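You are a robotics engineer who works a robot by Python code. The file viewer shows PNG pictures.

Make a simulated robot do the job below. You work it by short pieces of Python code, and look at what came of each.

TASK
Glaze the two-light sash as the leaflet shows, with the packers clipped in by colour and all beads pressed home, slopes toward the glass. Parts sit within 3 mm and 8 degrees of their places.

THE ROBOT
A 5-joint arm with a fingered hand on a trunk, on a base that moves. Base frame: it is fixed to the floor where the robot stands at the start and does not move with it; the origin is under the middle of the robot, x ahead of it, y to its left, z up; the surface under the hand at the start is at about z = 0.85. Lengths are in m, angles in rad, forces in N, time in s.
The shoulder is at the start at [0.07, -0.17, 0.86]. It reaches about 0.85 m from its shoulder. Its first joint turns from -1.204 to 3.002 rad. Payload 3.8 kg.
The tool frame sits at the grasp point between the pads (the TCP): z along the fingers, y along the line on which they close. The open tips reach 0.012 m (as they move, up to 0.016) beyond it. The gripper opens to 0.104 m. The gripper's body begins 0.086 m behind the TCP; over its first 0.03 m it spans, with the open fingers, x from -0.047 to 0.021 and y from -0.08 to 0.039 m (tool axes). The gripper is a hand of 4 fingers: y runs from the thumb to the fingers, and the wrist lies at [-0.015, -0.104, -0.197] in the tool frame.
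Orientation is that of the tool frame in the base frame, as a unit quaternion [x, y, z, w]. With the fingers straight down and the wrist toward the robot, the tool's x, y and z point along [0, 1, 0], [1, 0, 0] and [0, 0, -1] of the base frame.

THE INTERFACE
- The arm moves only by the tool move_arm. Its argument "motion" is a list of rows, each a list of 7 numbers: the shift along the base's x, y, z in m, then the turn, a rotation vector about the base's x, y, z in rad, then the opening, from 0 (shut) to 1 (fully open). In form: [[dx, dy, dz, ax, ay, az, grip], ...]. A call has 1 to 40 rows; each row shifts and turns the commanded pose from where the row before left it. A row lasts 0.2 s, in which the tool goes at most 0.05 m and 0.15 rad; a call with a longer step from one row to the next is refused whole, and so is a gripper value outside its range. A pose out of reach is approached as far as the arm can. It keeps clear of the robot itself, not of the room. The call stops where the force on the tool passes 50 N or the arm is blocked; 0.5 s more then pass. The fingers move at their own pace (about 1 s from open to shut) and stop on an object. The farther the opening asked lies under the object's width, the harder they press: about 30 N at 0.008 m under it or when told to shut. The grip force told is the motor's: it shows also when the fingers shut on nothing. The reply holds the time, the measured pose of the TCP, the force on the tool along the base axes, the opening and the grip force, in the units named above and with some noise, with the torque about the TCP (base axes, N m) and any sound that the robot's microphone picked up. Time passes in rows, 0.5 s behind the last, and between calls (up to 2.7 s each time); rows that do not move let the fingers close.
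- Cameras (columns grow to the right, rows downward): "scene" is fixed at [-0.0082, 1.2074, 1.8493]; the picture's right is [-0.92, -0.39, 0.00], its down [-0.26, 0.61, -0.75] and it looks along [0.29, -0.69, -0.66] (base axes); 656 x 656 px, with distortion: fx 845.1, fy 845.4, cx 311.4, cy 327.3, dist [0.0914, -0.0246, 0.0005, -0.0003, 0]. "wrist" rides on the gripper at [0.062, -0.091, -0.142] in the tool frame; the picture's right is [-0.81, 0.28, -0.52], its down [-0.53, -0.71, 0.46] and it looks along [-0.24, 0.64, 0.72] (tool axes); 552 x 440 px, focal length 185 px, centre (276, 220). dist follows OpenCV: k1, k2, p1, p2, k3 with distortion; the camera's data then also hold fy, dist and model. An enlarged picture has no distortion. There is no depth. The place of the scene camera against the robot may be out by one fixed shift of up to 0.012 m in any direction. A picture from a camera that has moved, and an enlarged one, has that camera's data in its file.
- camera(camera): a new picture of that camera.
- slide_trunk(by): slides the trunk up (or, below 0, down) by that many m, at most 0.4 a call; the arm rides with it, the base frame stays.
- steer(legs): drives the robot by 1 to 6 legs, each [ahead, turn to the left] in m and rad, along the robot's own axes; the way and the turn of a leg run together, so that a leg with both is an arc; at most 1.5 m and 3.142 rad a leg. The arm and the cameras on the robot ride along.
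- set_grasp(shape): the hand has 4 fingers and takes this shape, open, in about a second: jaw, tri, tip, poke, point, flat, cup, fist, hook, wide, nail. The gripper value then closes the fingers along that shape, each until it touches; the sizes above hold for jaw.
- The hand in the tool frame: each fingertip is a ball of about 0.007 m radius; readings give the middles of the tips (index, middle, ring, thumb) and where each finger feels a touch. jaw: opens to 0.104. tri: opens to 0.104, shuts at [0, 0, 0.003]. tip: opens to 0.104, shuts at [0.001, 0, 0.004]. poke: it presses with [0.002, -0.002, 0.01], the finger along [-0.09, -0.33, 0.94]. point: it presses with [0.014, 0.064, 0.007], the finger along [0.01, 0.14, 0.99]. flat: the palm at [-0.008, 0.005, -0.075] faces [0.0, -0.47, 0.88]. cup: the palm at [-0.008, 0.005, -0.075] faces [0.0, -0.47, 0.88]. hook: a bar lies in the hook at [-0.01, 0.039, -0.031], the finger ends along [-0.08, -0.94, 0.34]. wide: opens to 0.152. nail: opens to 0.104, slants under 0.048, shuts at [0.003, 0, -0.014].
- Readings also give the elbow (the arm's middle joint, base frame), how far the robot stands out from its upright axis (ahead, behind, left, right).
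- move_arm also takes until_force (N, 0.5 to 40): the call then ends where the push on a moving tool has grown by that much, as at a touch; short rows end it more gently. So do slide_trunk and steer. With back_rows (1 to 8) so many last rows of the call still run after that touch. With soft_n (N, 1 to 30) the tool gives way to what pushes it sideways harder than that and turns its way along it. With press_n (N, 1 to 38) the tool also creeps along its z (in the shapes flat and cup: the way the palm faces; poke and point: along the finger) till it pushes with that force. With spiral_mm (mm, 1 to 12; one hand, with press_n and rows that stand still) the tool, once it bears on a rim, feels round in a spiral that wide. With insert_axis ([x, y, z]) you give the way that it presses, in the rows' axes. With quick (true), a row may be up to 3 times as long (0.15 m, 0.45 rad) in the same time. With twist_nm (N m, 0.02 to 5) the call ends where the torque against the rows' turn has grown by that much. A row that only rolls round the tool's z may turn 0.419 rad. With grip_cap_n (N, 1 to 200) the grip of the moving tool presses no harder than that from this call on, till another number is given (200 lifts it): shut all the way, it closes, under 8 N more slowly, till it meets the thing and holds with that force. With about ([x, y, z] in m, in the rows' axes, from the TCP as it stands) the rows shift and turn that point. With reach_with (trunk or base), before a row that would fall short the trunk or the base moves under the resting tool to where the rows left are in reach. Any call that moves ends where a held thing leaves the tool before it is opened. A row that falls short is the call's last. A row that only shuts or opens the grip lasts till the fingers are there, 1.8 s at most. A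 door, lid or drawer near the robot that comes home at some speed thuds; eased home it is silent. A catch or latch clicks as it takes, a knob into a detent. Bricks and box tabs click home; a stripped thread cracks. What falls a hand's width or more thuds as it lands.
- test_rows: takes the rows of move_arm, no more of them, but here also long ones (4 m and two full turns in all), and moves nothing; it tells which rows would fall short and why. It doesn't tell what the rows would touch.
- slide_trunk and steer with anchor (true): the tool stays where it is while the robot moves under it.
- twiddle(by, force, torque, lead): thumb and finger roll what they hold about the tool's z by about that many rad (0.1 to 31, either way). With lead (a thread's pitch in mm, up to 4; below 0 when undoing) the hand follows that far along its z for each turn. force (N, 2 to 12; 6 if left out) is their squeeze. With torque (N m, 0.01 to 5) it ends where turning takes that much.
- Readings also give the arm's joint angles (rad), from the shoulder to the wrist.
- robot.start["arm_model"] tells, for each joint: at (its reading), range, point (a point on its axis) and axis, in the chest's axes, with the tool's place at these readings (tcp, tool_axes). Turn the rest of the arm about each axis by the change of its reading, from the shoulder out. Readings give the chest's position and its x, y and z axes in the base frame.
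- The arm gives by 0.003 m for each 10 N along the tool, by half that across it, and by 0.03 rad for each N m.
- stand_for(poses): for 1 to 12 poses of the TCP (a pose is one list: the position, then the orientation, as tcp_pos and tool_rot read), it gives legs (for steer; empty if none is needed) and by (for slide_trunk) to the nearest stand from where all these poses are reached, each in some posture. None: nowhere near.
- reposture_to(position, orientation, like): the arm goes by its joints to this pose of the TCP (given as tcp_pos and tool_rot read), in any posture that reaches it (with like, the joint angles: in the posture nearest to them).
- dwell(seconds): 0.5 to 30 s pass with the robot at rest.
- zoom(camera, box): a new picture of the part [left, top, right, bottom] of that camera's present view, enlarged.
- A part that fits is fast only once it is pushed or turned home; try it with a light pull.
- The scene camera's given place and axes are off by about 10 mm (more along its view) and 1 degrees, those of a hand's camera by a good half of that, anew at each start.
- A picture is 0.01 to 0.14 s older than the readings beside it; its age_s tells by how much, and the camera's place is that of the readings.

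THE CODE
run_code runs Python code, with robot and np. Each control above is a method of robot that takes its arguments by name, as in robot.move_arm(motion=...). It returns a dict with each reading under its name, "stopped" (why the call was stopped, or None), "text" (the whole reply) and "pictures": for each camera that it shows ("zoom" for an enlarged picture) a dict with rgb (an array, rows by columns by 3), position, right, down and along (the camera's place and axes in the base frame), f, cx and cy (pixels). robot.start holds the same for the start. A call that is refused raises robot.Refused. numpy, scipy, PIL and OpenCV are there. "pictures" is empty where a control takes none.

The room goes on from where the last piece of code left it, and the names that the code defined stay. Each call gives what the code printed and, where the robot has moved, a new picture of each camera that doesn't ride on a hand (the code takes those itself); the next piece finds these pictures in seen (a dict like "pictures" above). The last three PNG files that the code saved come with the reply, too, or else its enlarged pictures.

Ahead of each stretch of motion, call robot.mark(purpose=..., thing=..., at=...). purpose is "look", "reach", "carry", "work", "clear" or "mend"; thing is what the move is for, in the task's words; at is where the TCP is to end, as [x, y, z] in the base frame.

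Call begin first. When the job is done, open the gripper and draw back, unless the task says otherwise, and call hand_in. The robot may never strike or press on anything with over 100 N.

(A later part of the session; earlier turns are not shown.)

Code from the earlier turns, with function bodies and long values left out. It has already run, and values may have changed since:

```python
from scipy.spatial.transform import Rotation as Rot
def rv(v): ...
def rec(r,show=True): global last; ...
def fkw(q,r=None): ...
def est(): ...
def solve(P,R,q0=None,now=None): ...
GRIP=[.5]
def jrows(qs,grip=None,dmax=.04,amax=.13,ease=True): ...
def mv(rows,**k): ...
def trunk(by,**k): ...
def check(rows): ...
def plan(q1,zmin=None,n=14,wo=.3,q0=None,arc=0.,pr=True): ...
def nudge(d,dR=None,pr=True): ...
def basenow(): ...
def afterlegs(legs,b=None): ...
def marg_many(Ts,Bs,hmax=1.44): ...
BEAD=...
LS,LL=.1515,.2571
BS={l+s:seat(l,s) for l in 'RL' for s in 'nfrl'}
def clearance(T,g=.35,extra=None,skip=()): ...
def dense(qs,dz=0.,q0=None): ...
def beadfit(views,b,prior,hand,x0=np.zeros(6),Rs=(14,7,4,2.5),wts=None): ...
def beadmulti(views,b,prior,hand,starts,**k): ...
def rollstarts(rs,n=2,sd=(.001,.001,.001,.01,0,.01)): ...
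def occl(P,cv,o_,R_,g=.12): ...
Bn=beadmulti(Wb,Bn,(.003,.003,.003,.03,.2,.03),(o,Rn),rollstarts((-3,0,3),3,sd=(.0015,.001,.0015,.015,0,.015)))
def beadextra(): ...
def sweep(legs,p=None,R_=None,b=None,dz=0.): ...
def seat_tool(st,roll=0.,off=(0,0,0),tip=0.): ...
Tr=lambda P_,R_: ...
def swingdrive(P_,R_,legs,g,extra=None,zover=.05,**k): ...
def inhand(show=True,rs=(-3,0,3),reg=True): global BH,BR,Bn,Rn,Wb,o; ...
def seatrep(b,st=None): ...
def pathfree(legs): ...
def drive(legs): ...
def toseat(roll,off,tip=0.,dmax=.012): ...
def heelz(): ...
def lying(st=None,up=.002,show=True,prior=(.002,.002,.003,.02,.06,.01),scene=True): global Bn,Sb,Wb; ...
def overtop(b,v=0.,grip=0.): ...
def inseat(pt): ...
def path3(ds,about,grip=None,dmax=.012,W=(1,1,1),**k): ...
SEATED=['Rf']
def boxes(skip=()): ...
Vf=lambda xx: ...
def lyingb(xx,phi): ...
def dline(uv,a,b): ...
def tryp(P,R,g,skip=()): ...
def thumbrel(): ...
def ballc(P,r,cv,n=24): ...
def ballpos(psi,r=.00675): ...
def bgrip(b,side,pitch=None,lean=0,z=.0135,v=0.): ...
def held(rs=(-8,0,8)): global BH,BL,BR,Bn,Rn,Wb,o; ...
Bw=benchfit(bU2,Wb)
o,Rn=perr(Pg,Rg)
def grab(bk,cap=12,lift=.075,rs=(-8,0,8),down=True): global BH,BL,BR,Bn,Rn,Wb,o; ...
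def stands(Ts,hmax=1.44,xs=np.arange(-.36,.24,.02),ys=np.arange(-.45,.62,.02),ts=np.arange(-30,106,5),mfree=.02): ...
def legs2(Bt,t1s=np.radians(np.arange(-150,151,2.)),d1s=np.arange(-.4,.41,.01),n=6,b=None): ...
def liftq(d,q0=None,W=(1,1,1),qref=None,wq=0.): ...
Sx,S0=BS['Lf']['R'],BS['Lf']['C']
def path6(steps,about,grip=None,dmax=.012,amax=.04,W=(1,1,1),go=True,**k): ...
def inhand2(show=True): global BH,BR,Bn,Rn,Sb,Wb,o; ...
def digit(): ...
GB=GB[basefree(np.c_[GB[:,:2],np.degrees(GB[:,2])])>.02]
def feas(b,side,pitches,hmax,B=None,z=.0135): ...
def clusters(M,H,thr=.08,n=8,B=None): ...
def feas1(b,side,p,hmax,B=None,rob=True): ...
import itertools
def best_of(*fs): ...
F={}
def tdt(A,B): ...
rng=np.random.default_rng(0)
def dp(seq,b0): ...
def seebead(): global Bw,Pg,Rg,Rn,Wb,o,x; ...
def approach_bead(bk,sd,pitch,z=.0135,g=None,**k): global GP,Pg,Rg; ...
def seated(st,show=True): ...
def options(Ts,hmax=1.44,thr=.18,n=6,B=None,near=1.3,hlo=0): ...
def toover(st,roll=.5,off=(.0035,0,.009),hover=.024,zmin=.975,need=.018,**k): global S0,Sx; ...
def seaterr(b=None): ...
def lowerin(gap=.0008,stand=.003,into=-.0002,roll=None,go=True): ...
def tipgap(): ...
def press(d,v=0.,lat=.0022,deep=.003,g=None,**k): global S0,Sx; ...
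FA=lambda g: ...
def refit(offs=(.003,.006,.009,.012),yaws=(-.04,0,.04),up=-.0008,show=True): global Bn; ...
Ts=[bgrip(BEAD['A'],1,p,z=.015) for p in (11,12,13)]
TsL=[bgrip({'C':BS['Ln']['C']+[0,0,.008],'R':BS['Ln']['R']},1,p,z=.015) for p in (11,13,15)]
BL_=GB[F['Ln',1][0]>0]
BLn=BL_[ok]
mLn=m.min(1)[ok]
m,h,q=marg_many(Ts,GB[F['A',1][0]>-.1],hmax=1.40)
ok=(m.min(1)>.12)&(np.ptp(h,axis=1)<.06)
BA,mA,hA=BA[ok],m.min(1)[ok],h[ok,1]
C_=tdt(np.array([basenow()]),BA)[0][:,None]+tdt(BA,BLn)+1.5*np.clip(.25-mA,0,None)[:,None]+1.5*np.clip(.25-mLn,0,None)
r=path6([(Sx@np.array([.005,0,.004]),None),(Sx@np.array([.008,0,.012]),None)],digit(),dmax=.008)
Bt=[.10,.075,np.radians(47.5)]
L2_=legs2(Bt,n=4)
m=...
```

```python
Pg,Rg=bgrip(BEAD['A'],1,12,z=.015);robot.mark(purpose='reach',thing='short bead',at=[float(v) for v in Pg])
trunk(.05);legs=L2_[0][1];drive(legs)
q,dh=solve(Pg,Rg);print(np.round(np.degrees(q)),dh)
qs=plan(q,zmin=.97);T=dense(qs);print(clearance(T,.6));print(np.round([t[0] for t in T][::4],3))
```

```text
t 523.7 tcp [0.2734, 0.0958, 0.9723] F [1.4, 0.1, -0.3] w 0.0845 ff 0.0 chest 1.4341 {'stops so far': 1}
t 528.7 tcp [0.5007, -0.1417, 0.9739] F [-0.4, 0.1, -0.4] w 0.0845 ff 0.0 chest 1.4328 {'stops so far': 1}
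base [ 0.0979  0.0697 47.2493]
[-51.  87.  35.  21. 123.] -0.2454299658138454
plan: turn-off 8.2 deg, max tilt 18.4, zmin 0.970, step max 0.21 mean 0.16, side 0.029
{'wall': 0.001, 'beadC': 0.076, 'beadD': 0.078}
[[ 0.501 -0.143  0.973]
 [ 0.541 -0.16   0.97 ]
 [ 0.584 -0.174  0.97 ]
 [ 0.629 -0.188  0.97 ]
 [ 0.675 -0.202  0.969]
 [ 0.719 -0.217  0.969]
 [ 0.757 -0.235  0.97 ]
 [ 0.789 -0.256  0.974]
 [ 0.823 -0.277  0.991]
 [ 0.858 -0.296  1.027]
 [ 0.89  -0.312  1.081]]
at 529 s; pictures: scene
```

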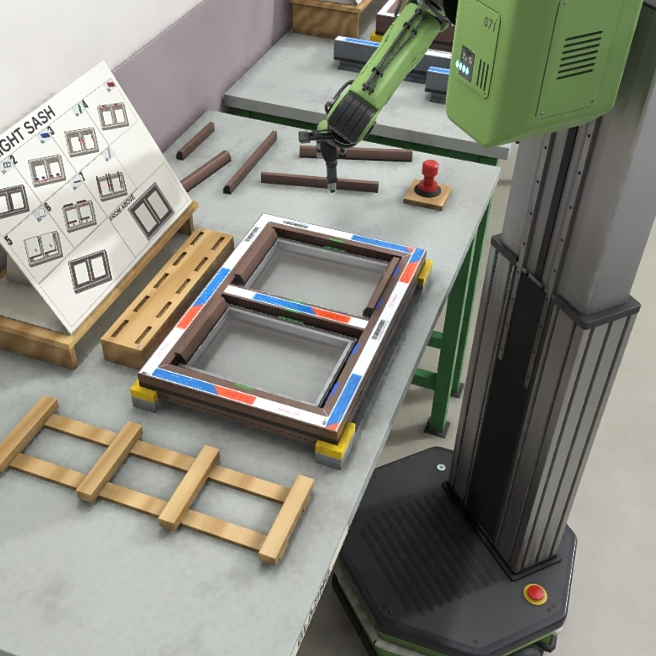

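```python
qs=plan(q,zmin=.97,wo=.3);rows,path=jrows(qs);n=len(rows);g0=GRIP[0]
for i,row in enumerate(rows): row[6]=float(g0+(.25-g0)*min(1,(i+1)/(.5*n)))
print(clearance(dense(qs),.25));check(rows);r=mv(rows);assert r['stopped'] is None
o_,R_=est();print(o_-Pg);assert o_[0]-Pg[0]<.006
r=trunk(Pg[2]+.032-o_[2]);GP=('A',1,12,.015);seebead()
```

```text
plan: turn-off 8.2 deg, max tilt 18.4, zmin 0.970, step max 0.21 mean 0.16, side 0.029
{'wall': 0.017, 'beadC': 0.08, 'beadD': 0.083}
t 532.4 tcp [0.9042, -0.3172, 1.1142] F [-0.2, 1.7, -0.5] w 0.0246 ff 0.0 chest 1.4319 {'stops so far': 1}
[ 0.003  -0.0014  0.2442]
t 535.3 tcp [0.9022, -0.3162, 0.9028] F [0.4, -0.4, 0.5] w 0.0246 ff 0.0 chest 1.2226 {'stops so far': 1}
inliers [28, 22] of [28, 22] sd [0.08 0.04 0.11 0.64]
bead seen off by [-1.3 -0.5  0.6 -2. ]
err mm [ 6.0753  1.6635 33.5297] deg [-0.2954  0.0331  0.0212]
in bead axes [ 6.   1.8 33.5]
at 535 s; pictures: scene, b.png, c.png
```

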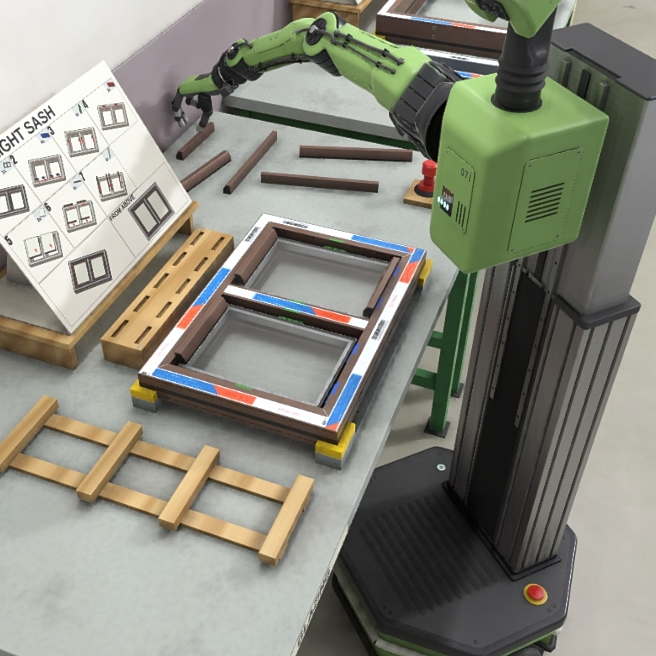

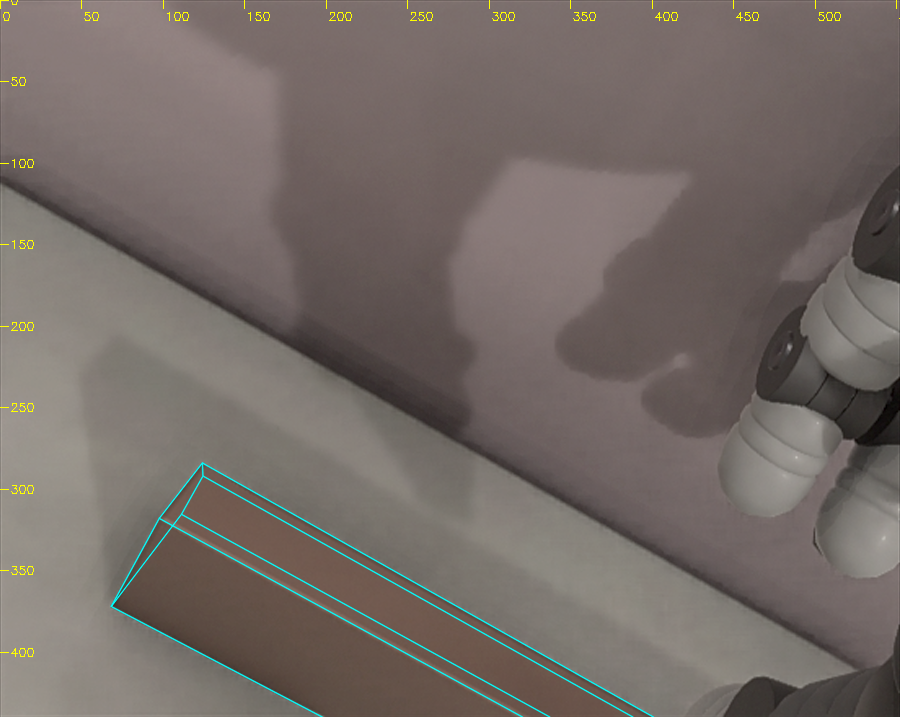

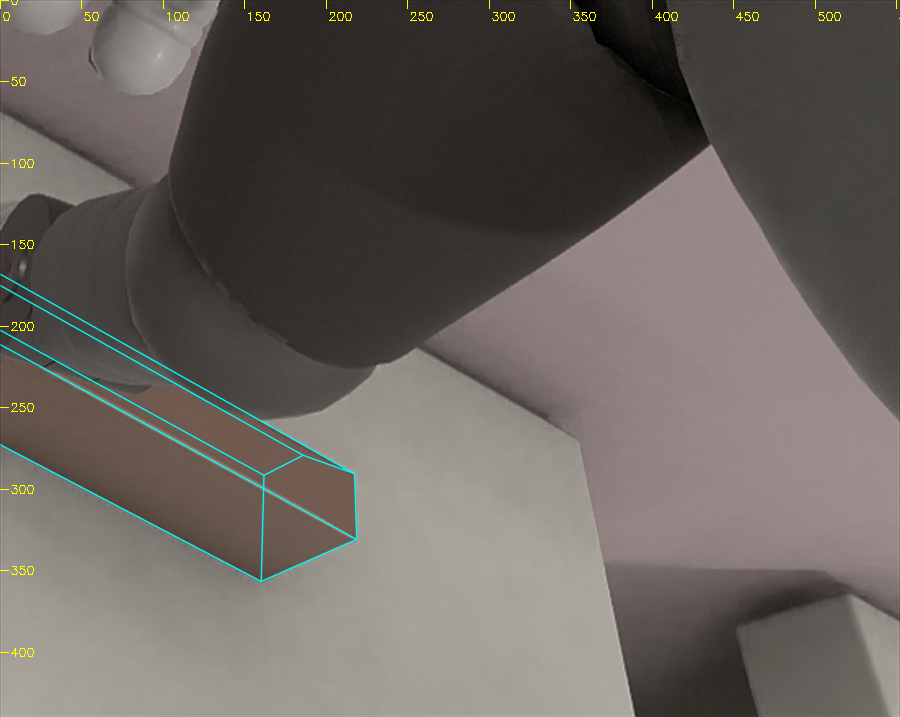

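```python
nudge((Pg-o)[:2]);seebead()
e=Bw['R'].T@(o-Pg)
if abs(e[0])<.002 and abs(e[1])<.004: grab('A',lift=.11)
```

```text
t 535.9 tcp [0.8966, -0.3183, 0.8894] F [0.0, -0.2, -0.1] w 0.0246 ff 0.1 chest 1.2216 {'stops so far': 1}
inliers [34, 21] of [34, 21] sd [0.07 0.04 0.1  0.65]
bead seen off by [-2.7 -0.   1.3  0.3]
err mm [ 0.6956 -0.6458 21.2536] deg [-0.2366  0.1751  0.038 ]
in bead axes [ 0.7 -0.6 21.3]
t 536.9 tcp [0.8965, -0.3182, 0.8696] F [0.9, 0.3, 0.1] w 0.0246 ff 0.0 chest 1.2004 {'stops so far': 1}
height error mm -1.2 None
t 538.0 tcp [0.8972, -0.3177, 0.8695] F [-0.4, 0.2, 0.5] w 0.0116 ff 12.1 chest 1.2004 {'mean force': [0.22, 0.11, 0.08], 'touch': [[0.0073, 0.0068, 0.0044], [-0.0092, 0.007, 0.0048], None, [-0.0003, -0.0075, 0.0037]], 'stops so far': 1}
[[0.0076, 0.012, 0.004], [-0.0096, 0.0112, 0.0028], [-0.0249, -0.0068, -0.0586], [-0.0001, -0.013, 0.0031]]
BH at the pinch [  1.  -12.   14.6]
t 539.8 tcp [0.8976, -0.3194, 0.9784] F [0.9, 0.1, 0.5] w 0.0104 ff 11.9 chest 1.3103 {'touch': [[0.01, 0.0066, 0.0043], [-0.008, 0.0067, 0.0053], None, [-0.0004, -0.008, 0.0034]], 'stops so far': 1}
[[0.0092, 0.012, 0.0041], [-0.0094, 0.0124, 0.0044], [-0.0251, -0.0051, -0.0661], [-0.0001, -0.013, 0.0031]]
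score 74 of 80 (next [73, 73, 73, 73]) moved mm [ 2.  -1.6 -1.2] deg (tip, roll, yaw) [ 1.6 -0.9  0.2] sd [0.28 0.07 0.3  0.25 0.32 0.24]
BH [ -0.3 -10.1  16.4] BR [ 1.8 11.1 -0. ] tips in bead frame [[19.3, 9.9, 16.0], [19.7, -8.6, 16.4], [-5.4, 0.6, 12.5]]
at 540 s; pictures: scene, b.png, c.png
```

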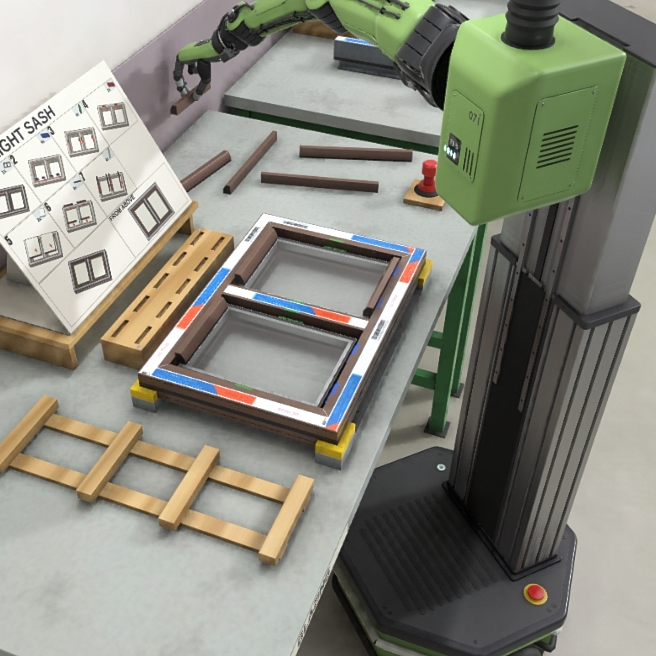

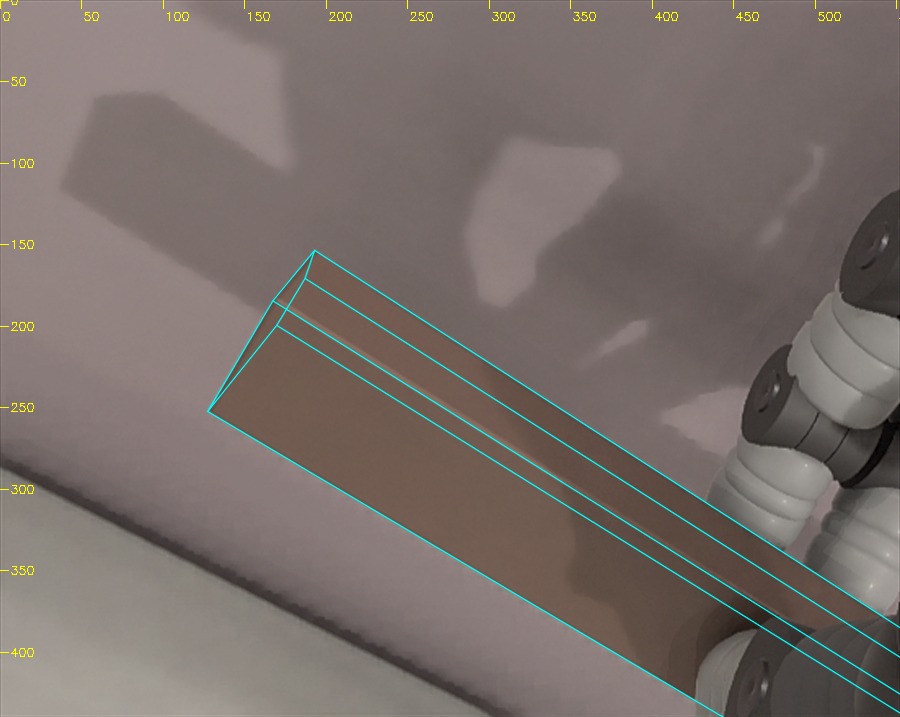

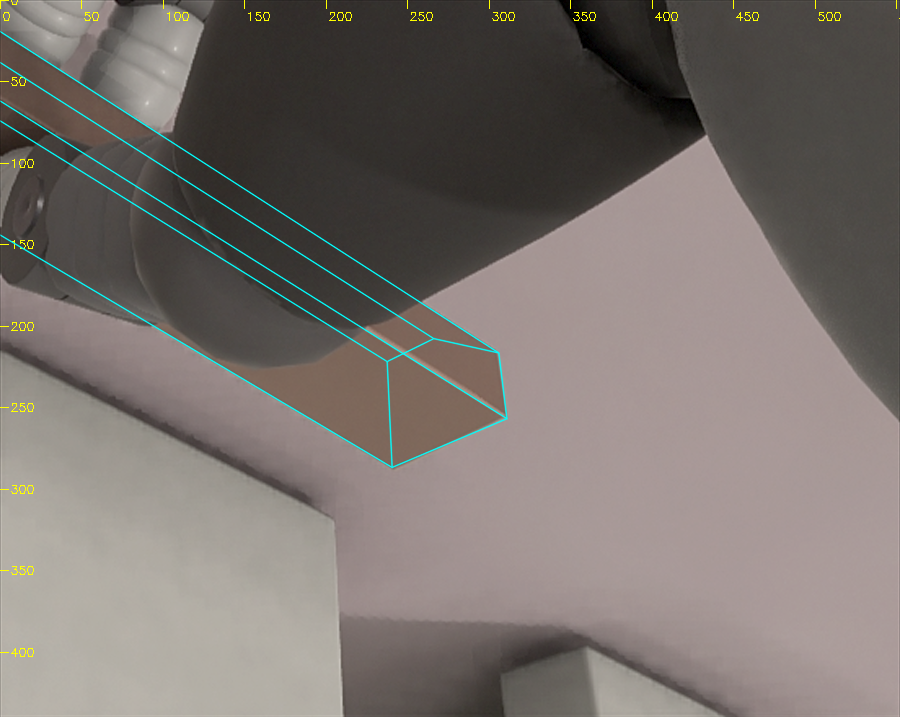

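```python
Ts=[seat_tool('Ln',r_,(.0005,0,.009)) for r_ in (-2,0,3)]
options(Ts,thr=.17,n=8,near=1.4)
for Bt in ([-.2,-.225,107.5],[-.185,-.21,107.5],[-.225,-.15,100]):
    Bt=[Bt[0],Bt[1],np.radians(Bt[2])];print(np.round(marg_many(Ts,[Bt])[0],2),np.round(marg_many(Ts,[Bt])[1],2))
    for c_,L,m in legs2(Bt,n=2,d1s=np.arange(-.5,.41,.01)): print('  ',c_,[(round(d,3),round(np.degrees(t))) for d,t in L],m,clearance(sweep(L),.12,beadextra()))
```

```text
[-0.2 -0.3] 115.0 m [0.31 0.33 0.21] h [1.33 1.36 1.39] [ 15.  52.  59. -88.  92.] cost 1.09
[-0.225 -0.3  ] 115.0 m [0.33 0.32 0.22] h [1.34 1.36 1.39] [ 17.  53.  53. -83.  91.] cost 1.12
[-0.25 -0.3 ] 115.0 m [0.29 0.32 0.26] h [1.34 1.36 1.38] [ 19.  54.  47. -78.  89.] cost 1.15
[-0.275 -0.25 ] 107.5 m [0.35 0.35 0.23] h [1.33 1.35 1.38] [ 15.  53.  60. -83.  87.] cost 1.17
[-0.275 -0.3  ] 115.0 m [0.28 0.28 0.23] h [1.33 1.34 1.36] [ 22.  56.  41. -74.  86.] cost 1.20
[-0.3  -0.25] 107.5 m [0.33 0.33 0.26] h [1.33 1.35 1.37] [ 18.  54.  53. -79.  85.] cost 1.22
[-0.325 -0.2  ] 100.0 m [0.32 0.36 0.29] h [1.31 1.33 1.37] [ 16.  53.  65. -83.  82.] cost 1.25
[-0.325 -0.25 ] 107.5 m [0.28 0.31 0.3 ] h [1.32 1.34 1.36] [ 21.  55.  47. -74.  82.] cost 1.27
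[[0.32 0.3  0.14]] [[1.34 1.37 1.4 ]]
   0.947 [(-0.48, 4), (0.071, 55)] 0.071 {'wall': 0.025, 'seatedLf': 0.03, 'ledge': 0.031}
   0.952 [(-0.49, 6), (0.084, 55)] 0.072 {'wall': 0.025, 'seatedLf': 0.03, 'ledge': 0.031}
[[0.29 0.26 0.1 ]] [[1.35 1.38 1.41]]
   0.806 [(-0.42, -2), (0.024, 62)] 0.069 {'wall': 0.025, 'ledge': 0.026, 'leaflet': 0.027}
   0.886 [(-0.36, -12), (-0.05, 73)] 0.067 {'wall': 0.025, 'leaflet': 0.026, 'ledge': 0.026}
[[0.29 0.3  0.14]] [[1.34 1.37 1.4 ]]
   1.013 [(-0.41, -24), (0.017, 76)] 0.074 {'wall': 0.025, 'seatedLf': 0.031, 'ledge': 0.037}
   1.022 [(-0.5, -10), (0.129, 63)] 0.076 {'wall': 0.025, 'seatedLf': 0.031, 'seatedRf': 0.036}
at 540 s; pictures: none, as the robot has not moved
```

```python
legs=[(-.445,np.radians(-2)),(0.,np.radians(62))];B1=afterlegs(legs);m,h,q=marg_many(Ts,[B1],hmax=1.46);print(B1,np.round(m,2),np.round(h,2),pathfree(legs))
up=h[0,1]+.045-last['chest position'][2];cl=clearance(sweep(legs,dz=up),.12,beadextra());print(up,cl);assert min(cl.values())>.02 and m.min()>.12
trunk(up);drive(legs);print(last['gripper_width'])
toover('Ln',roll=-1,zmin=.985,need=.02)
inhand2();print(tipgap(),last['fingertips'])
```

```text
[-0.2076 -0.25    1.8727] [[0.26 0.32 0.38]] [[1.29 1.32 1.36]] 0.07058423546195614
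0.05459644385606022 {'wall': 0.025, 'leaflet': 0.079, 'seatedLf': 0.084}
t 541.1 tcp [0.8973, -0.3199, 1.0327] F [0.0, 0.2, -1.2] w 0.0104 ff 11.9 chest 1.3634 {'touch': [[0.0089, 0.0068, 0.0057], [-0.0081, 0.0073, 0.005], None, [0.0007, -0.0075, 0.0042]], 'stops so far': 1}
t 546.6 tcp [0.5307, 0.2461, 1.0339] F [0.2, 0.5, -0.5] w 0.01 ff 11.5 chest 1.3638 {'touch': [[0.0092, 0.0064, 0.0054], [-0.0091, 0.0075, 0.0056], None, [-0.0003, -0.0075, 0.0041]], 'stops so far': 1}
base [ -0.2077  -0.25   107.2666]
0.01
up 0.000 {'seatedLf': 0.036, 'sash': 0.043, 'seatedRf': 0.064} max tilt 27
t 549.4 tcp [0.2986, 0.3171, 0.9905] F [-0.2, 0.7, -1.3] w 0.0099 ff 12.2 chest 1.3641 {'touch': [[0.0088, 0.0061, 0.0051], [-0.0078, 0.0074, 0.0047], None, [0.0003, -0.0067, 0.0037]], 'stops so far': 1}
t 550.5 tcp [0.3012, 0.3169, 0.9473] F [0.3, -0.6, 0.0] w 0.0099 ff 12.4 chest 1.3241 {'touch': [[0.0089, 0.0075, 0.0047], [-0.0073, 0.007, 0.0047], None, [0.0006, -0.0065, 0.0033]], 'stops so far': 1}
reg pts 27 lines 135 rms 0.16 off mm [-2.0095  0.9739 -0.5685] mrad [ 2.5015 -0.8003  0.6641]
score 149 of 210 (next [149, 148, 148, 148]) moved mm [ 0.9 -0.3 -0.8] deg (tip, roll, yaw) [-0.9  2.6 -0.9] sd [0.05 0.06 0.08 0.08 0.2  0.06]
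bead at: off wall -0.2, along -0.7, up 22.2 mm; tip, roll, yaw [-0.9  1.7 -0.8] heel ends (off wall, up) [[-1.3, 23.3], [0.8, 21.1]]
0.013756638507623764 [[0.0092, 0.012, 0.0041], [-0.0088, 0.0105, 0.0039], [-0.025, -0.0039, -0.0661], [0.0008, -0.0111, 0.0031]]
at 551 s; pictures: scene, b.png, c.png, a.png
```

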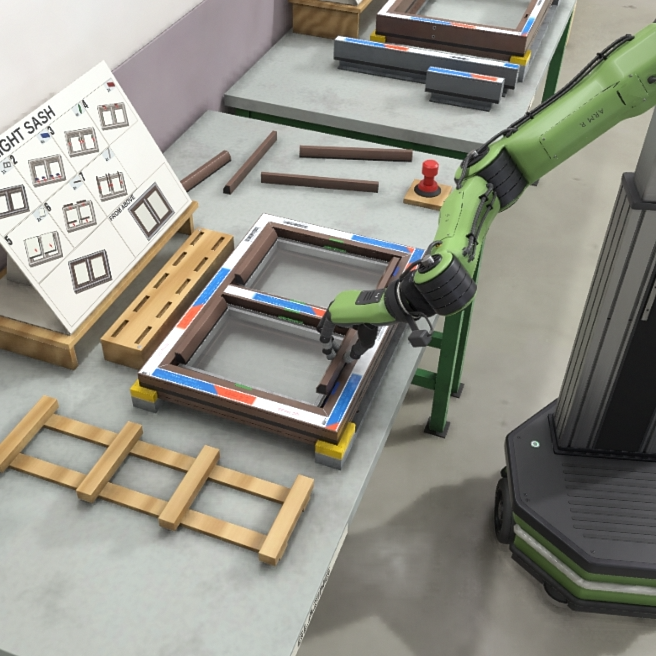

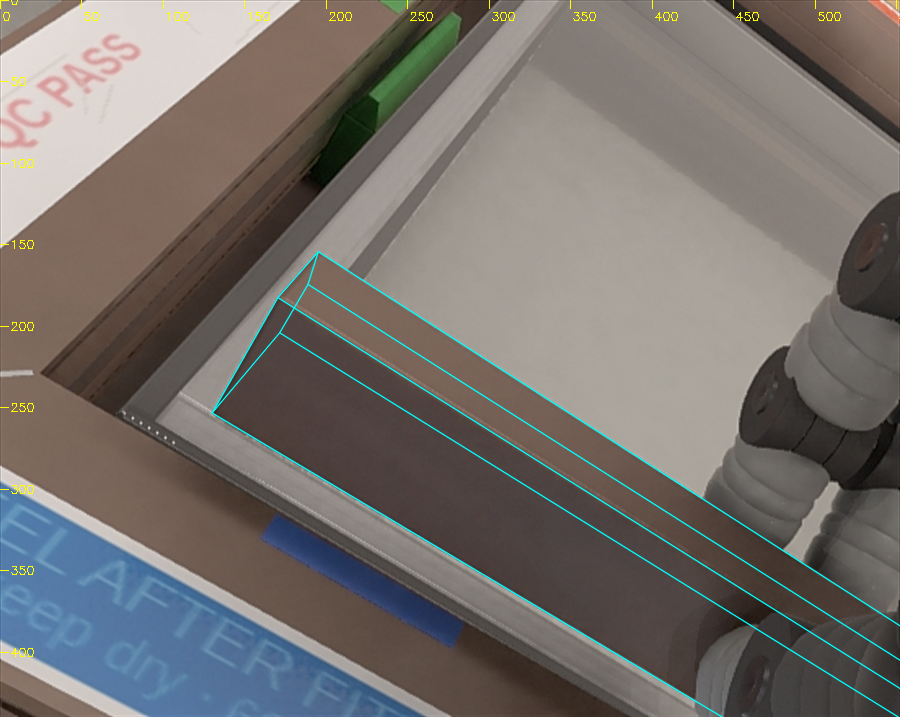

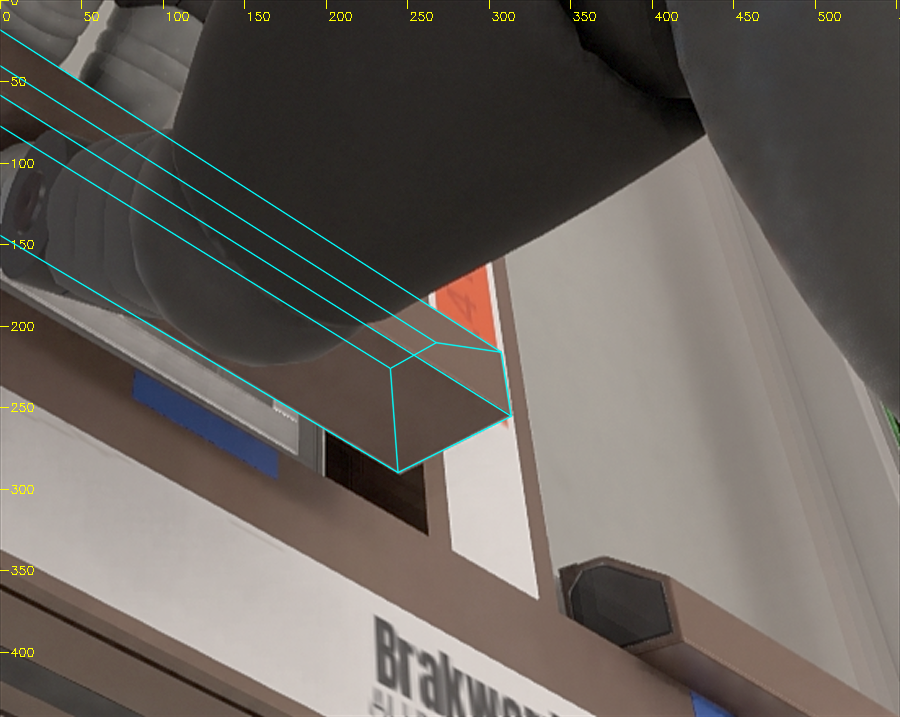

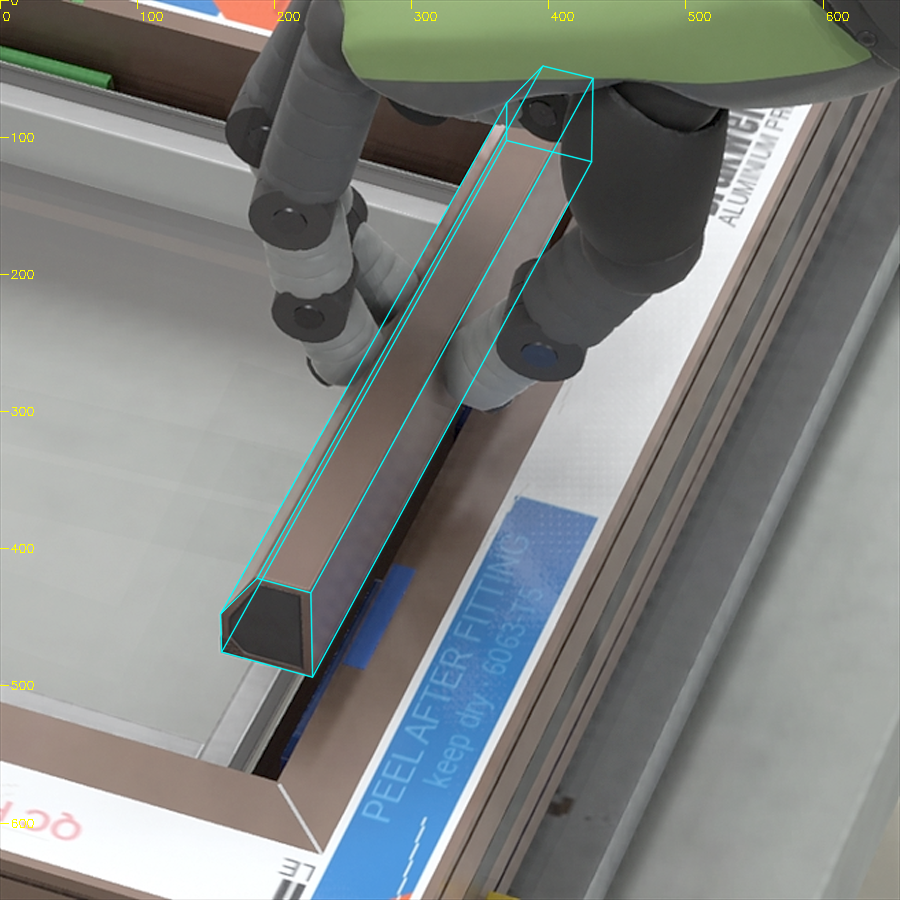

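```python
r=lowerin(gap=.0012,stand=.0035,into=.0002);print(r['fingertips'])
d=inhand2();print(tipgap())
E=(Bn['C']+np.array([[0,-BL/2,0],[0,BL/2,0]])@Bn['R'].T-S0)@Sx
if E[:,2].max()<.0112 and E[:,0].max()<.003 and abs(d[1])<.002:
    r=mv([[0,0,0,0,0,0,.14],[0,0,0,0,0,0,.17]]);print(r.get('heard'),r['fingertips']);d=lying(up=-.0005)
```

```text
turn given up (tip, roll, yaw) [0.  0.2 0. ]
t 551.7 tcp [0.3013, 0.3171, 0.9343] F [0.7, -0.3, -1.2] w 0.0099 ff 12.0 chest 1.3241 {'touch': [[0.0097, 0.0073, 0.0046], [-0.0072, 0.0066, 0.0059], None, [0.0008, -0.0076, 0.0041]], 'stops so far': 1}
[[0.0092, 0.012, 0.0041], [-0.0088, 0.0105, 0.0039], [-0.025, -0.0039, -0.0661], [0.0008, -0.0111, 0.0031]]
reg pts 32 lines 135 rms 0.21 off mm [-1.9482  1.3395 -0.4471] mrad [ 1.4233 -0.869   2.0639]
score 137 of 210 (next [137, 137, 136, 136]) moved mm [ 0.2 -0.  -0.1] deg (tip, roll, yaw) [-0.2  0.1 -0.2] sd [0.06 0.06 0.1  0.1  0.22 0.07]
bead at: off wall 1.1, along -0.0, up 9.1 mm; tip, roll, yaw [-0.2  1.9 -0.1] heel ends (off wall, up) [[1.0, 9.4], [1.3, 8.8]]
0.0007841699810492431
t 553.2 tcp [0.301, 0.3175, 0.9343] F [0.4, 0.0, 0.1] w 0.0171 ff 0.2 chest 1.3240 {'mean force': [-0.17, 0.01, 0.07], 'stops so far': 1}
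None [[0.0091, 0.015, 0.0042], [-0.008, 0.0163, 0.0035], [-0.0248, -0.0076, -0.0579], [-0.0001, -0.016, 0.0032]]
reg pts 31 lines 135 rms 0.17 off mm [-2.0946  1.5108 -0.614 ] mrad [ 1.0458 -0.7224  1.9998]
score 111 of 202 (next [111, 111, 110, 110]) moved mm [-0.3  0.5 -0.2] deg (tip, roll, yaw) [-0.2 -5.6 -0.4] sd [0.06 0.08 0.11 0.1  0.26 0.06]
bead at: off wall 1.7, along 0.5, up -1.4 mm; tip, roll, yaw [-0.2 -5.6 -0.4] heel ends (off wall, up) [[1.1, -1.2], [2.2, -1.6]]
at 553 s; pictures: scene, b.png, c.png, a.png
```

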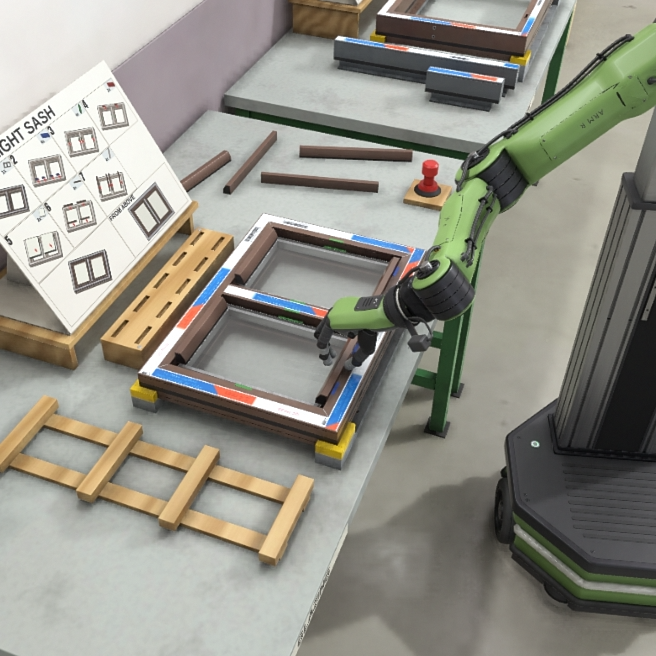

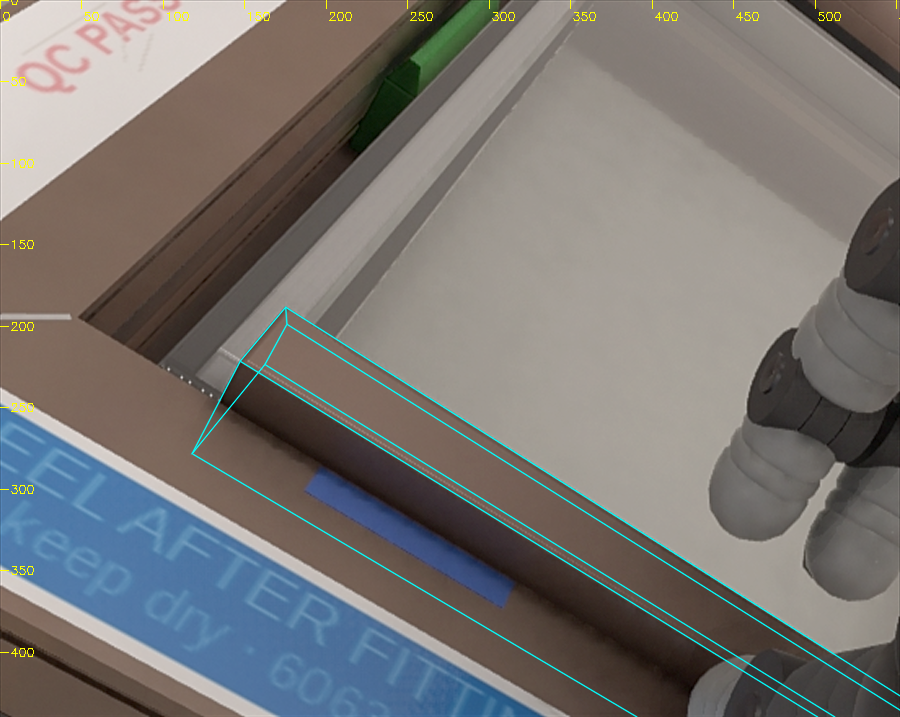

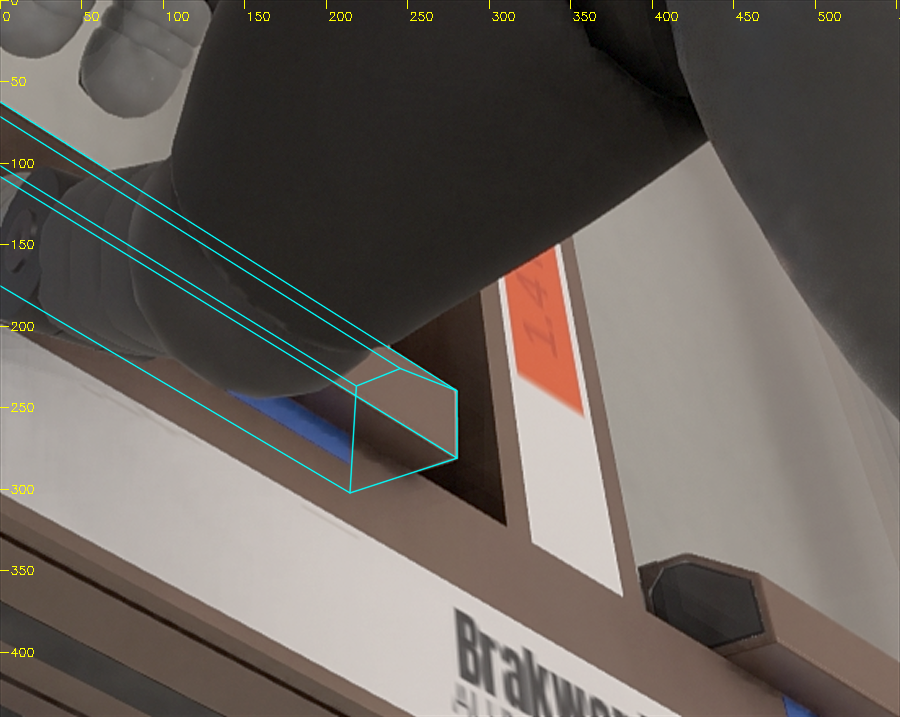

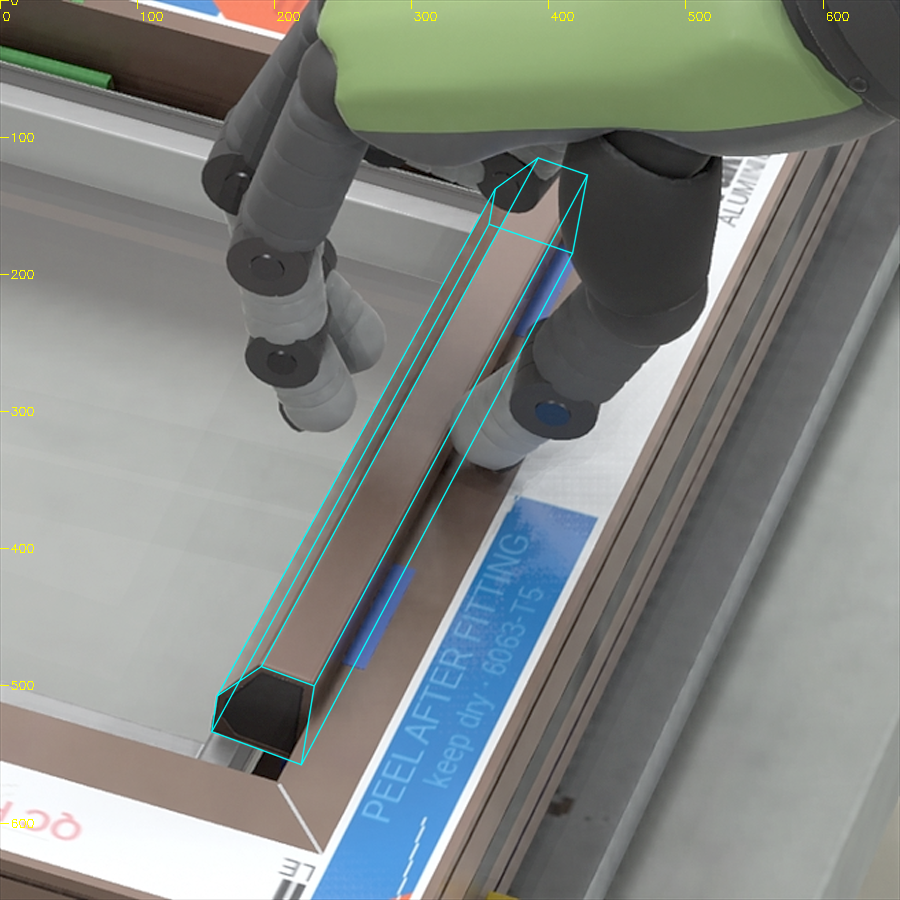

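```python
def pushhome(d,g1=.8,go=True):
    a=FA(g1);p=inseat(a);g0=GRIP[0];pT=inseat(np.zeros(3));rise=max(.038-pT[2],.004);uS=d[0]+.0285
    W_=[p+[-.003,0,rise*.7],[uS+.003,0,p[2]+rise],[uS,0,p[2]+rise-.008],[uS-.001,0,.0175],[.0210,0,.0163],[.0175,0,.0115]]
    qs=path6([(Sx@(np.array(w)-p),None) for w in W_],a,go=False)
    rA,_=jrows(qs[:2],dmax=.007,ease=False);n=len(rA)
    for i,row in enumerate(rA): row[6]=float(g0+(g1-g0)*max(i,0)/(n-1))
    T=[fkw(qs[1])];rB=[]
    for qa,qb,dm in zip(qs[1:-1],qs[2:],(.007,.008,.004,.002)):
        k=int(np.ceil(np.linalg.norm(fkw(qa)[0]-fkw(qb)[0])/dm))
        for u in np.linspace(0,1,k+1)[1:]:
            t=fkw(qa+(qb-qa)*u);rB.append([*map(float,t[0]-T[-1][0]),*map(float,Rot.from_matrix(t[1]@T[-1][1].T).as_rotvec()),g1]);T.append(t)
    rows=rA+rB;p0,R0=est();TT=[]
    for row in rows:
        p0=p0+row[:3];R0=rv(row[3:6])@R0;TT.append(np.r_[(Sx.T@(p0+R0@[0,-.0074-.0525*row[6],.003]-S0))[[0,2]],(Sx.T@(p0+R0@FA(row[6])-S0))[[0,2]]])
    if not go: print(np.round(np.array(TT)*1e3,1));return
    robot.mark(purpose='work',thing='short bead',at=[float(t) for t in p0]);r=mv(rows);print(r['stopped'],r.get('heard'),np.round(inseat(digit())*1e3,1));return r
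pushhome(d,go=False)
```

```text
turn given up (tip, roll, yaw) [0.7 2.6 0.9]
[[-11.2  27.7  20.4  33.3]
 [-28.2  27.2  24.9  37.3]
 [-45.7  26.2  29.   40.7]
 [-63.2  25.3  33.2  44. ]
 [-64.8  21.7  31.7  40. ]
 [-66.4  18.1  30.2  36. ]
 [-66.8  12.5  29.9  29.9]
 [-67.2   6.8  29.5  23.7]
 [-67.6   1.2  29.2  17.5]
 [-70.4   1.   26.4  17.1]
 [-73.2   0.9  23.7  16.7]
 [-75.9   0.8  21.   16.3]
 [-77.1  -0.6  19.8  14.7]
 [-78.3  -1.9  18.7  13.1]
 [-79.5  -3.3  17.5  11.5]]
at 553 s; pictures: none, as the robot has not moved
```

```python
r=pushhome(d);print(r['fingertips'])
d=lying(up=-.0005)
```

```text
turn given up (tip, roll, yaw) [0.7 2.6 0.9]
t 556.8 tcp [0.2637, 0.3127, 0.9161] F [2.5, 0.6, 3.1] w 0.0824 ff 0.1 chest 1.3241 {'touch': [[0.0085, 0.0458, 0.0051], [-0.009, 0.0446, 0.0052], None, None], 'heard': 'snap', 'stops so far': 1}
None snap [20.1 -0.9 15. ]
[[0.0089, 0.0502, 0.0035], [-0.009, 0.0508, 0.003], [-0.0248, -0.0073, -0.0557], [0.0003, -0.0501, 0.0033]]
reg pts 27 lines 114 rms 0.14 off mm [-2.0569  1.3806 -1.0539] mrad [ 0.4031 -1.3293  2.6047]
score 102 of 144 (next [101, 101, 101, 101]) moved mm [-0.   0.1 -0.2] deg (tip, roll, yaw) [0.2 0.2 0.1] sd [0.14 0.09 0.15 0.19 0.29 0.17]
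bead at: off wall 0.4, along 0.1, up -0.7 mm; tip, roll, yaw [0.2 0.2 0.1] heel ends (off wall, up) [[0.6, -0.9], [0.3, -0.4]]
at 557 s; pictures: scene, b.png, c.png, a.png
```

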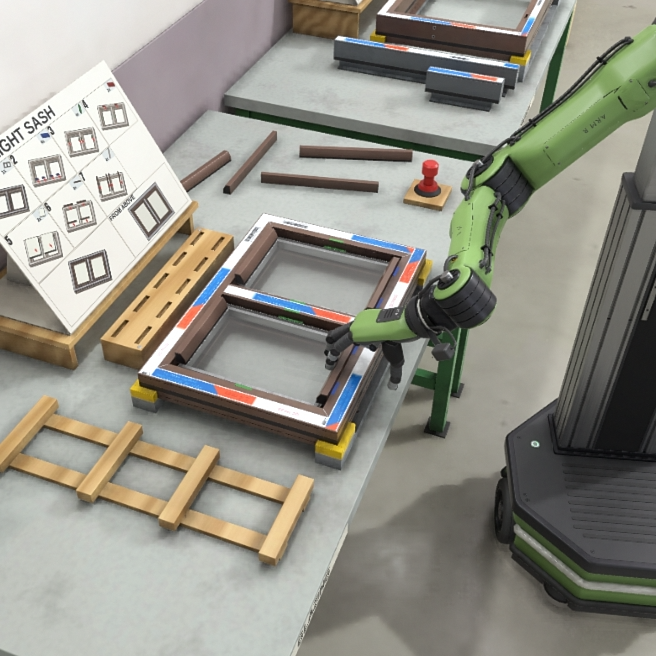

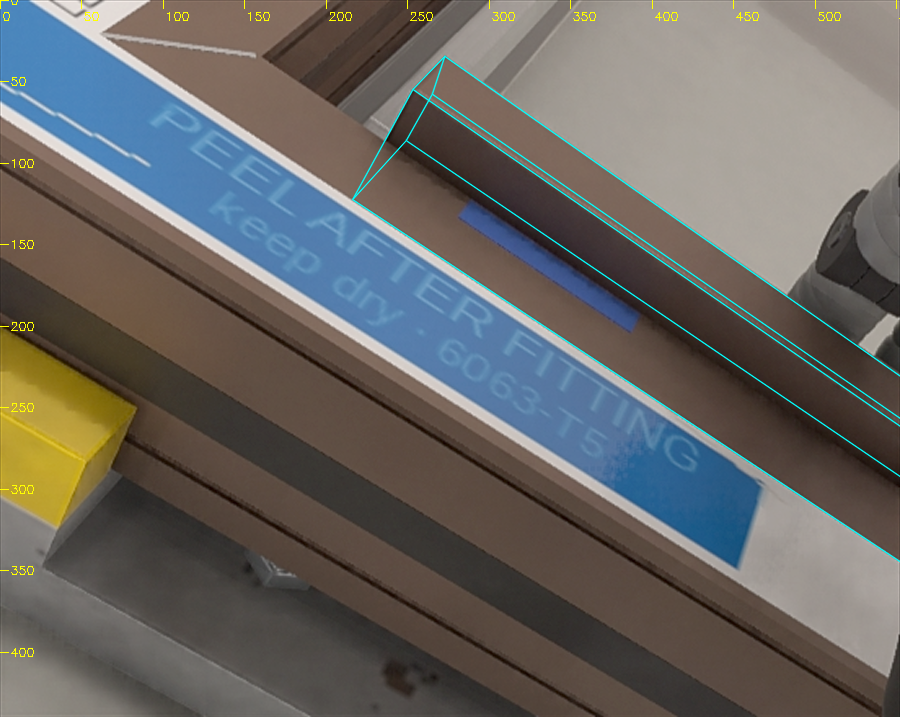

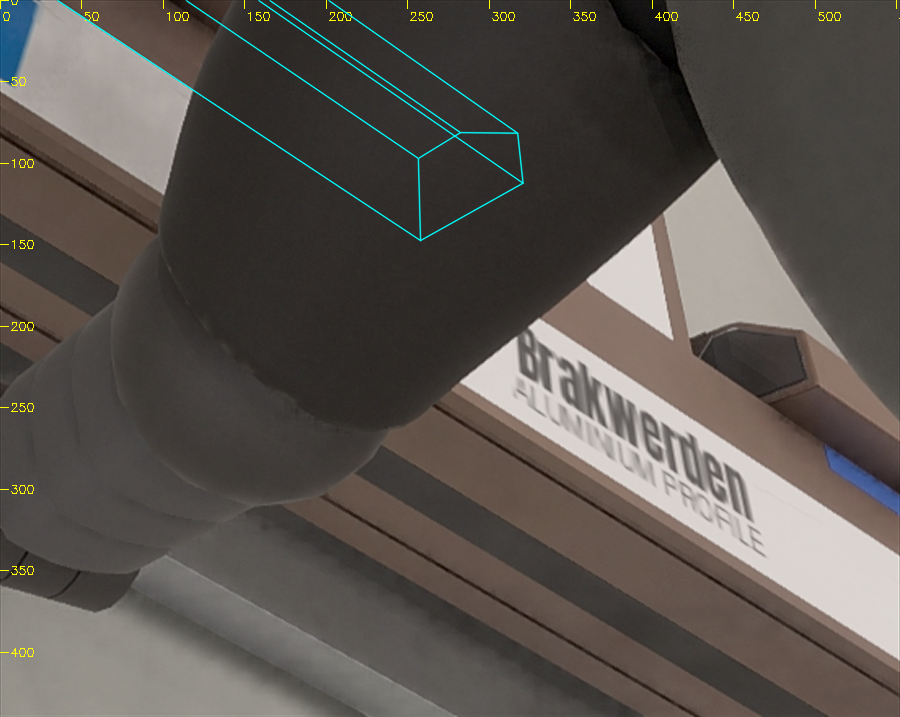

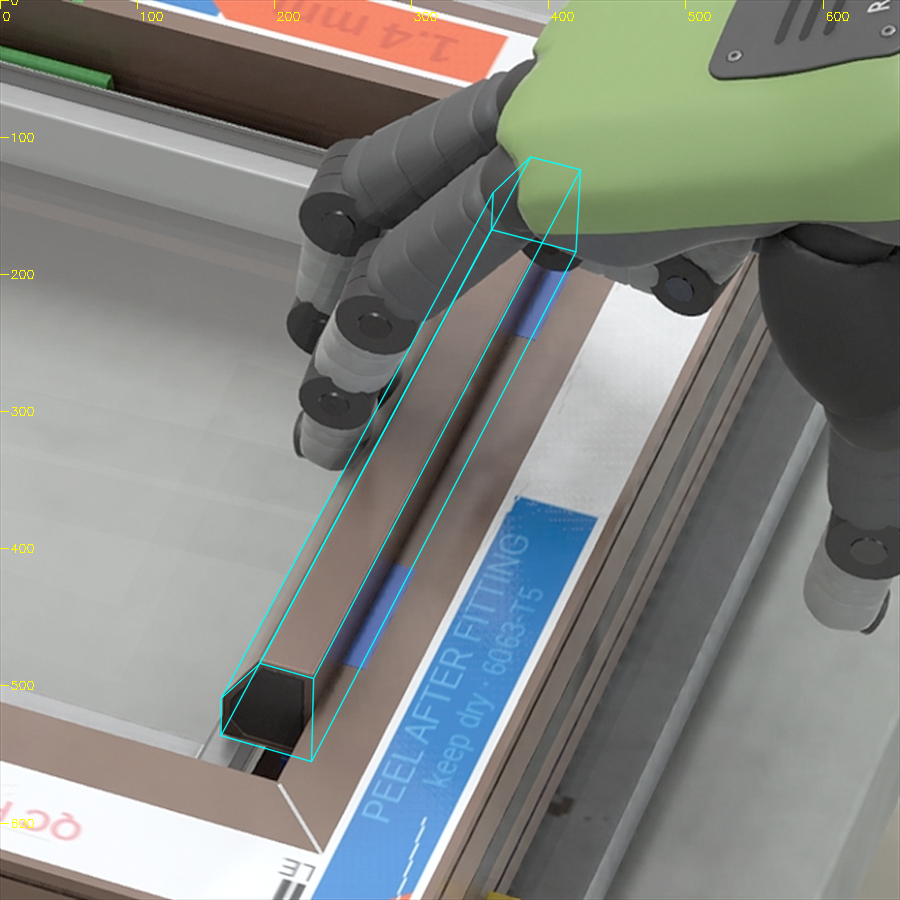

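```python
SEATED.append('Ln')
F['Rr',1]=feas(BS['Rr'],1,(10,12,18),1.44);F['Lr',1]=feas(BS['Lr'],1,(10,12,18),1.44)
for k in 'CDE': F[k,1]=best_of(*[feas1(BEAD[k],1,p,1.39) for p in (10,12)])
SAM={};CC={}
for k,(M,H) in F.items():
    i=np.where(M>.1)[0];i=i if len(i)<900 else rng.choice(i,900,replace=False);SAM[k]=(GB[i],1.5*np.clip(.25-M[i],0,None),M[i],H[i])
res=[]
for plus,minus in ((('C','D'),('B','E')),(('C','E'),('B','D'))):
  for rp in itertools.permutations(('Rr','Lr')):
    for rm in itertools.permutations(('Rl','Ll')):
      jobs=[((b,1),(s,1)) for b,s in zip(plus,rp)]+[((b,-1),(s,-1)) for b,s in zip(minus,rm)]
      for pj in itertools.permutations(jobs): res.append(dp([t for j in pj for t in j],basenow()))
res.sort(key=lambda t:t[0])
for c_,L in res[:4]:
    print(round(c_,2))
    for l in L: print('  ',l)
```

```text
2.36
   (('D', 1), [-0.17, -0.07, 55.0, 0.13, 1.36])
   (('Rr', 1), [-0.17, -0.07, 55.0, 0.31, 1.3])
   (('E', -1), [-0.17, -0.07, 40.0, 0.28, 1.35])
   (('Rl', -1), [-0.07, 0.03, 55.0, 0.23, 1.28])
   (('C', 1), [-0.07, 0.03, 55.0, 0.15, 1.25])
   (('Lr', 1), [-0.07, 0.03, 55.0, 0.28, 1.21])
   (('B', -1), [0.05, 0.23, 55.0, 0.14, 1.28])
   (('Ll', -1), [-0.02, 0.1, 70.0, 0.22, 1.26])
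2.49
   (('E', -1), [-0.2, -0.15, 47.5, 0.25, 1.36])
   (('Ll', -1), [-0.15, -0.02, 77.5, 0.21, 1.2])
   (('D', 1), [-0.15, -0.02, 47.5, 0.2, 1.34])
   (('Rr', 1), [-0.15, -0.02, 47.5, 0.3, 1.29])
   (('B', -1), [0.1, 0.25, 47.5, 0.22, 1.32])
   (('Rl', -1), [-0.05, 0.03, 55.0, 0.22, 1.28])
   (('C', 1), [-0.05, 0.03, 55.0, 0.22, 1.29])
   (('Lr', 1), [-0.05, 0.03, 55.0, 0.21, 1.21])
2.5
   (('E', -1), [-0.17, -0.07, 40.0, 0.28, 1.35])
   (('Rl', -1), [-0.17, -0.07, 62.5, 0.26, 1.22])
   (('D', 1), [-0.17, -0.07, 55.0, 0.13, 1.36])
   (('Rr', 1), [-0.17, -0.07, 55.0, 0.31, 1.3])
   (('C', 1), [-0.07, 0.05, 55.0, 0.17, 1.23])
   (('Lr', 1), [-0.07, 0.05, 55.0, 0.33, 1.25])
   (('B', -1), [0.05, 0.23, 55.0, 0.14, 1.28])
   (('Ll', -1), [-0.02, 0.1, 70.0, 0.22, 1.26])
2.52
   (('D', 1), [-0.15, -0.02, 47.5, 0.2, 1.34])
   (('Rr', 1), [-0.15, -0.02, 47.5, 0.3, 1.29])
   (('B', -1), [0.1, 0.25, 47.5, 0.22, 1.32])
   (('Rl', -1), [-0.07, 0.03, 55.0, 0.23, 1.28])
   (('C', 1), [-0.07, 0.03, 55.0, 0.15, 1.25])
   (('Lr', 1), [-0.07, 0.03, 55.0, 0.28, 1.21])
   (('E', -1), [-0.12, -0.02, 32.5, 0.27, 1.35])
   (('Ll', -1), [-0.12, -0.02, 77.5, 0.22, 1.21])
at 557 s; pictures: none, as the robot has not moved
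```

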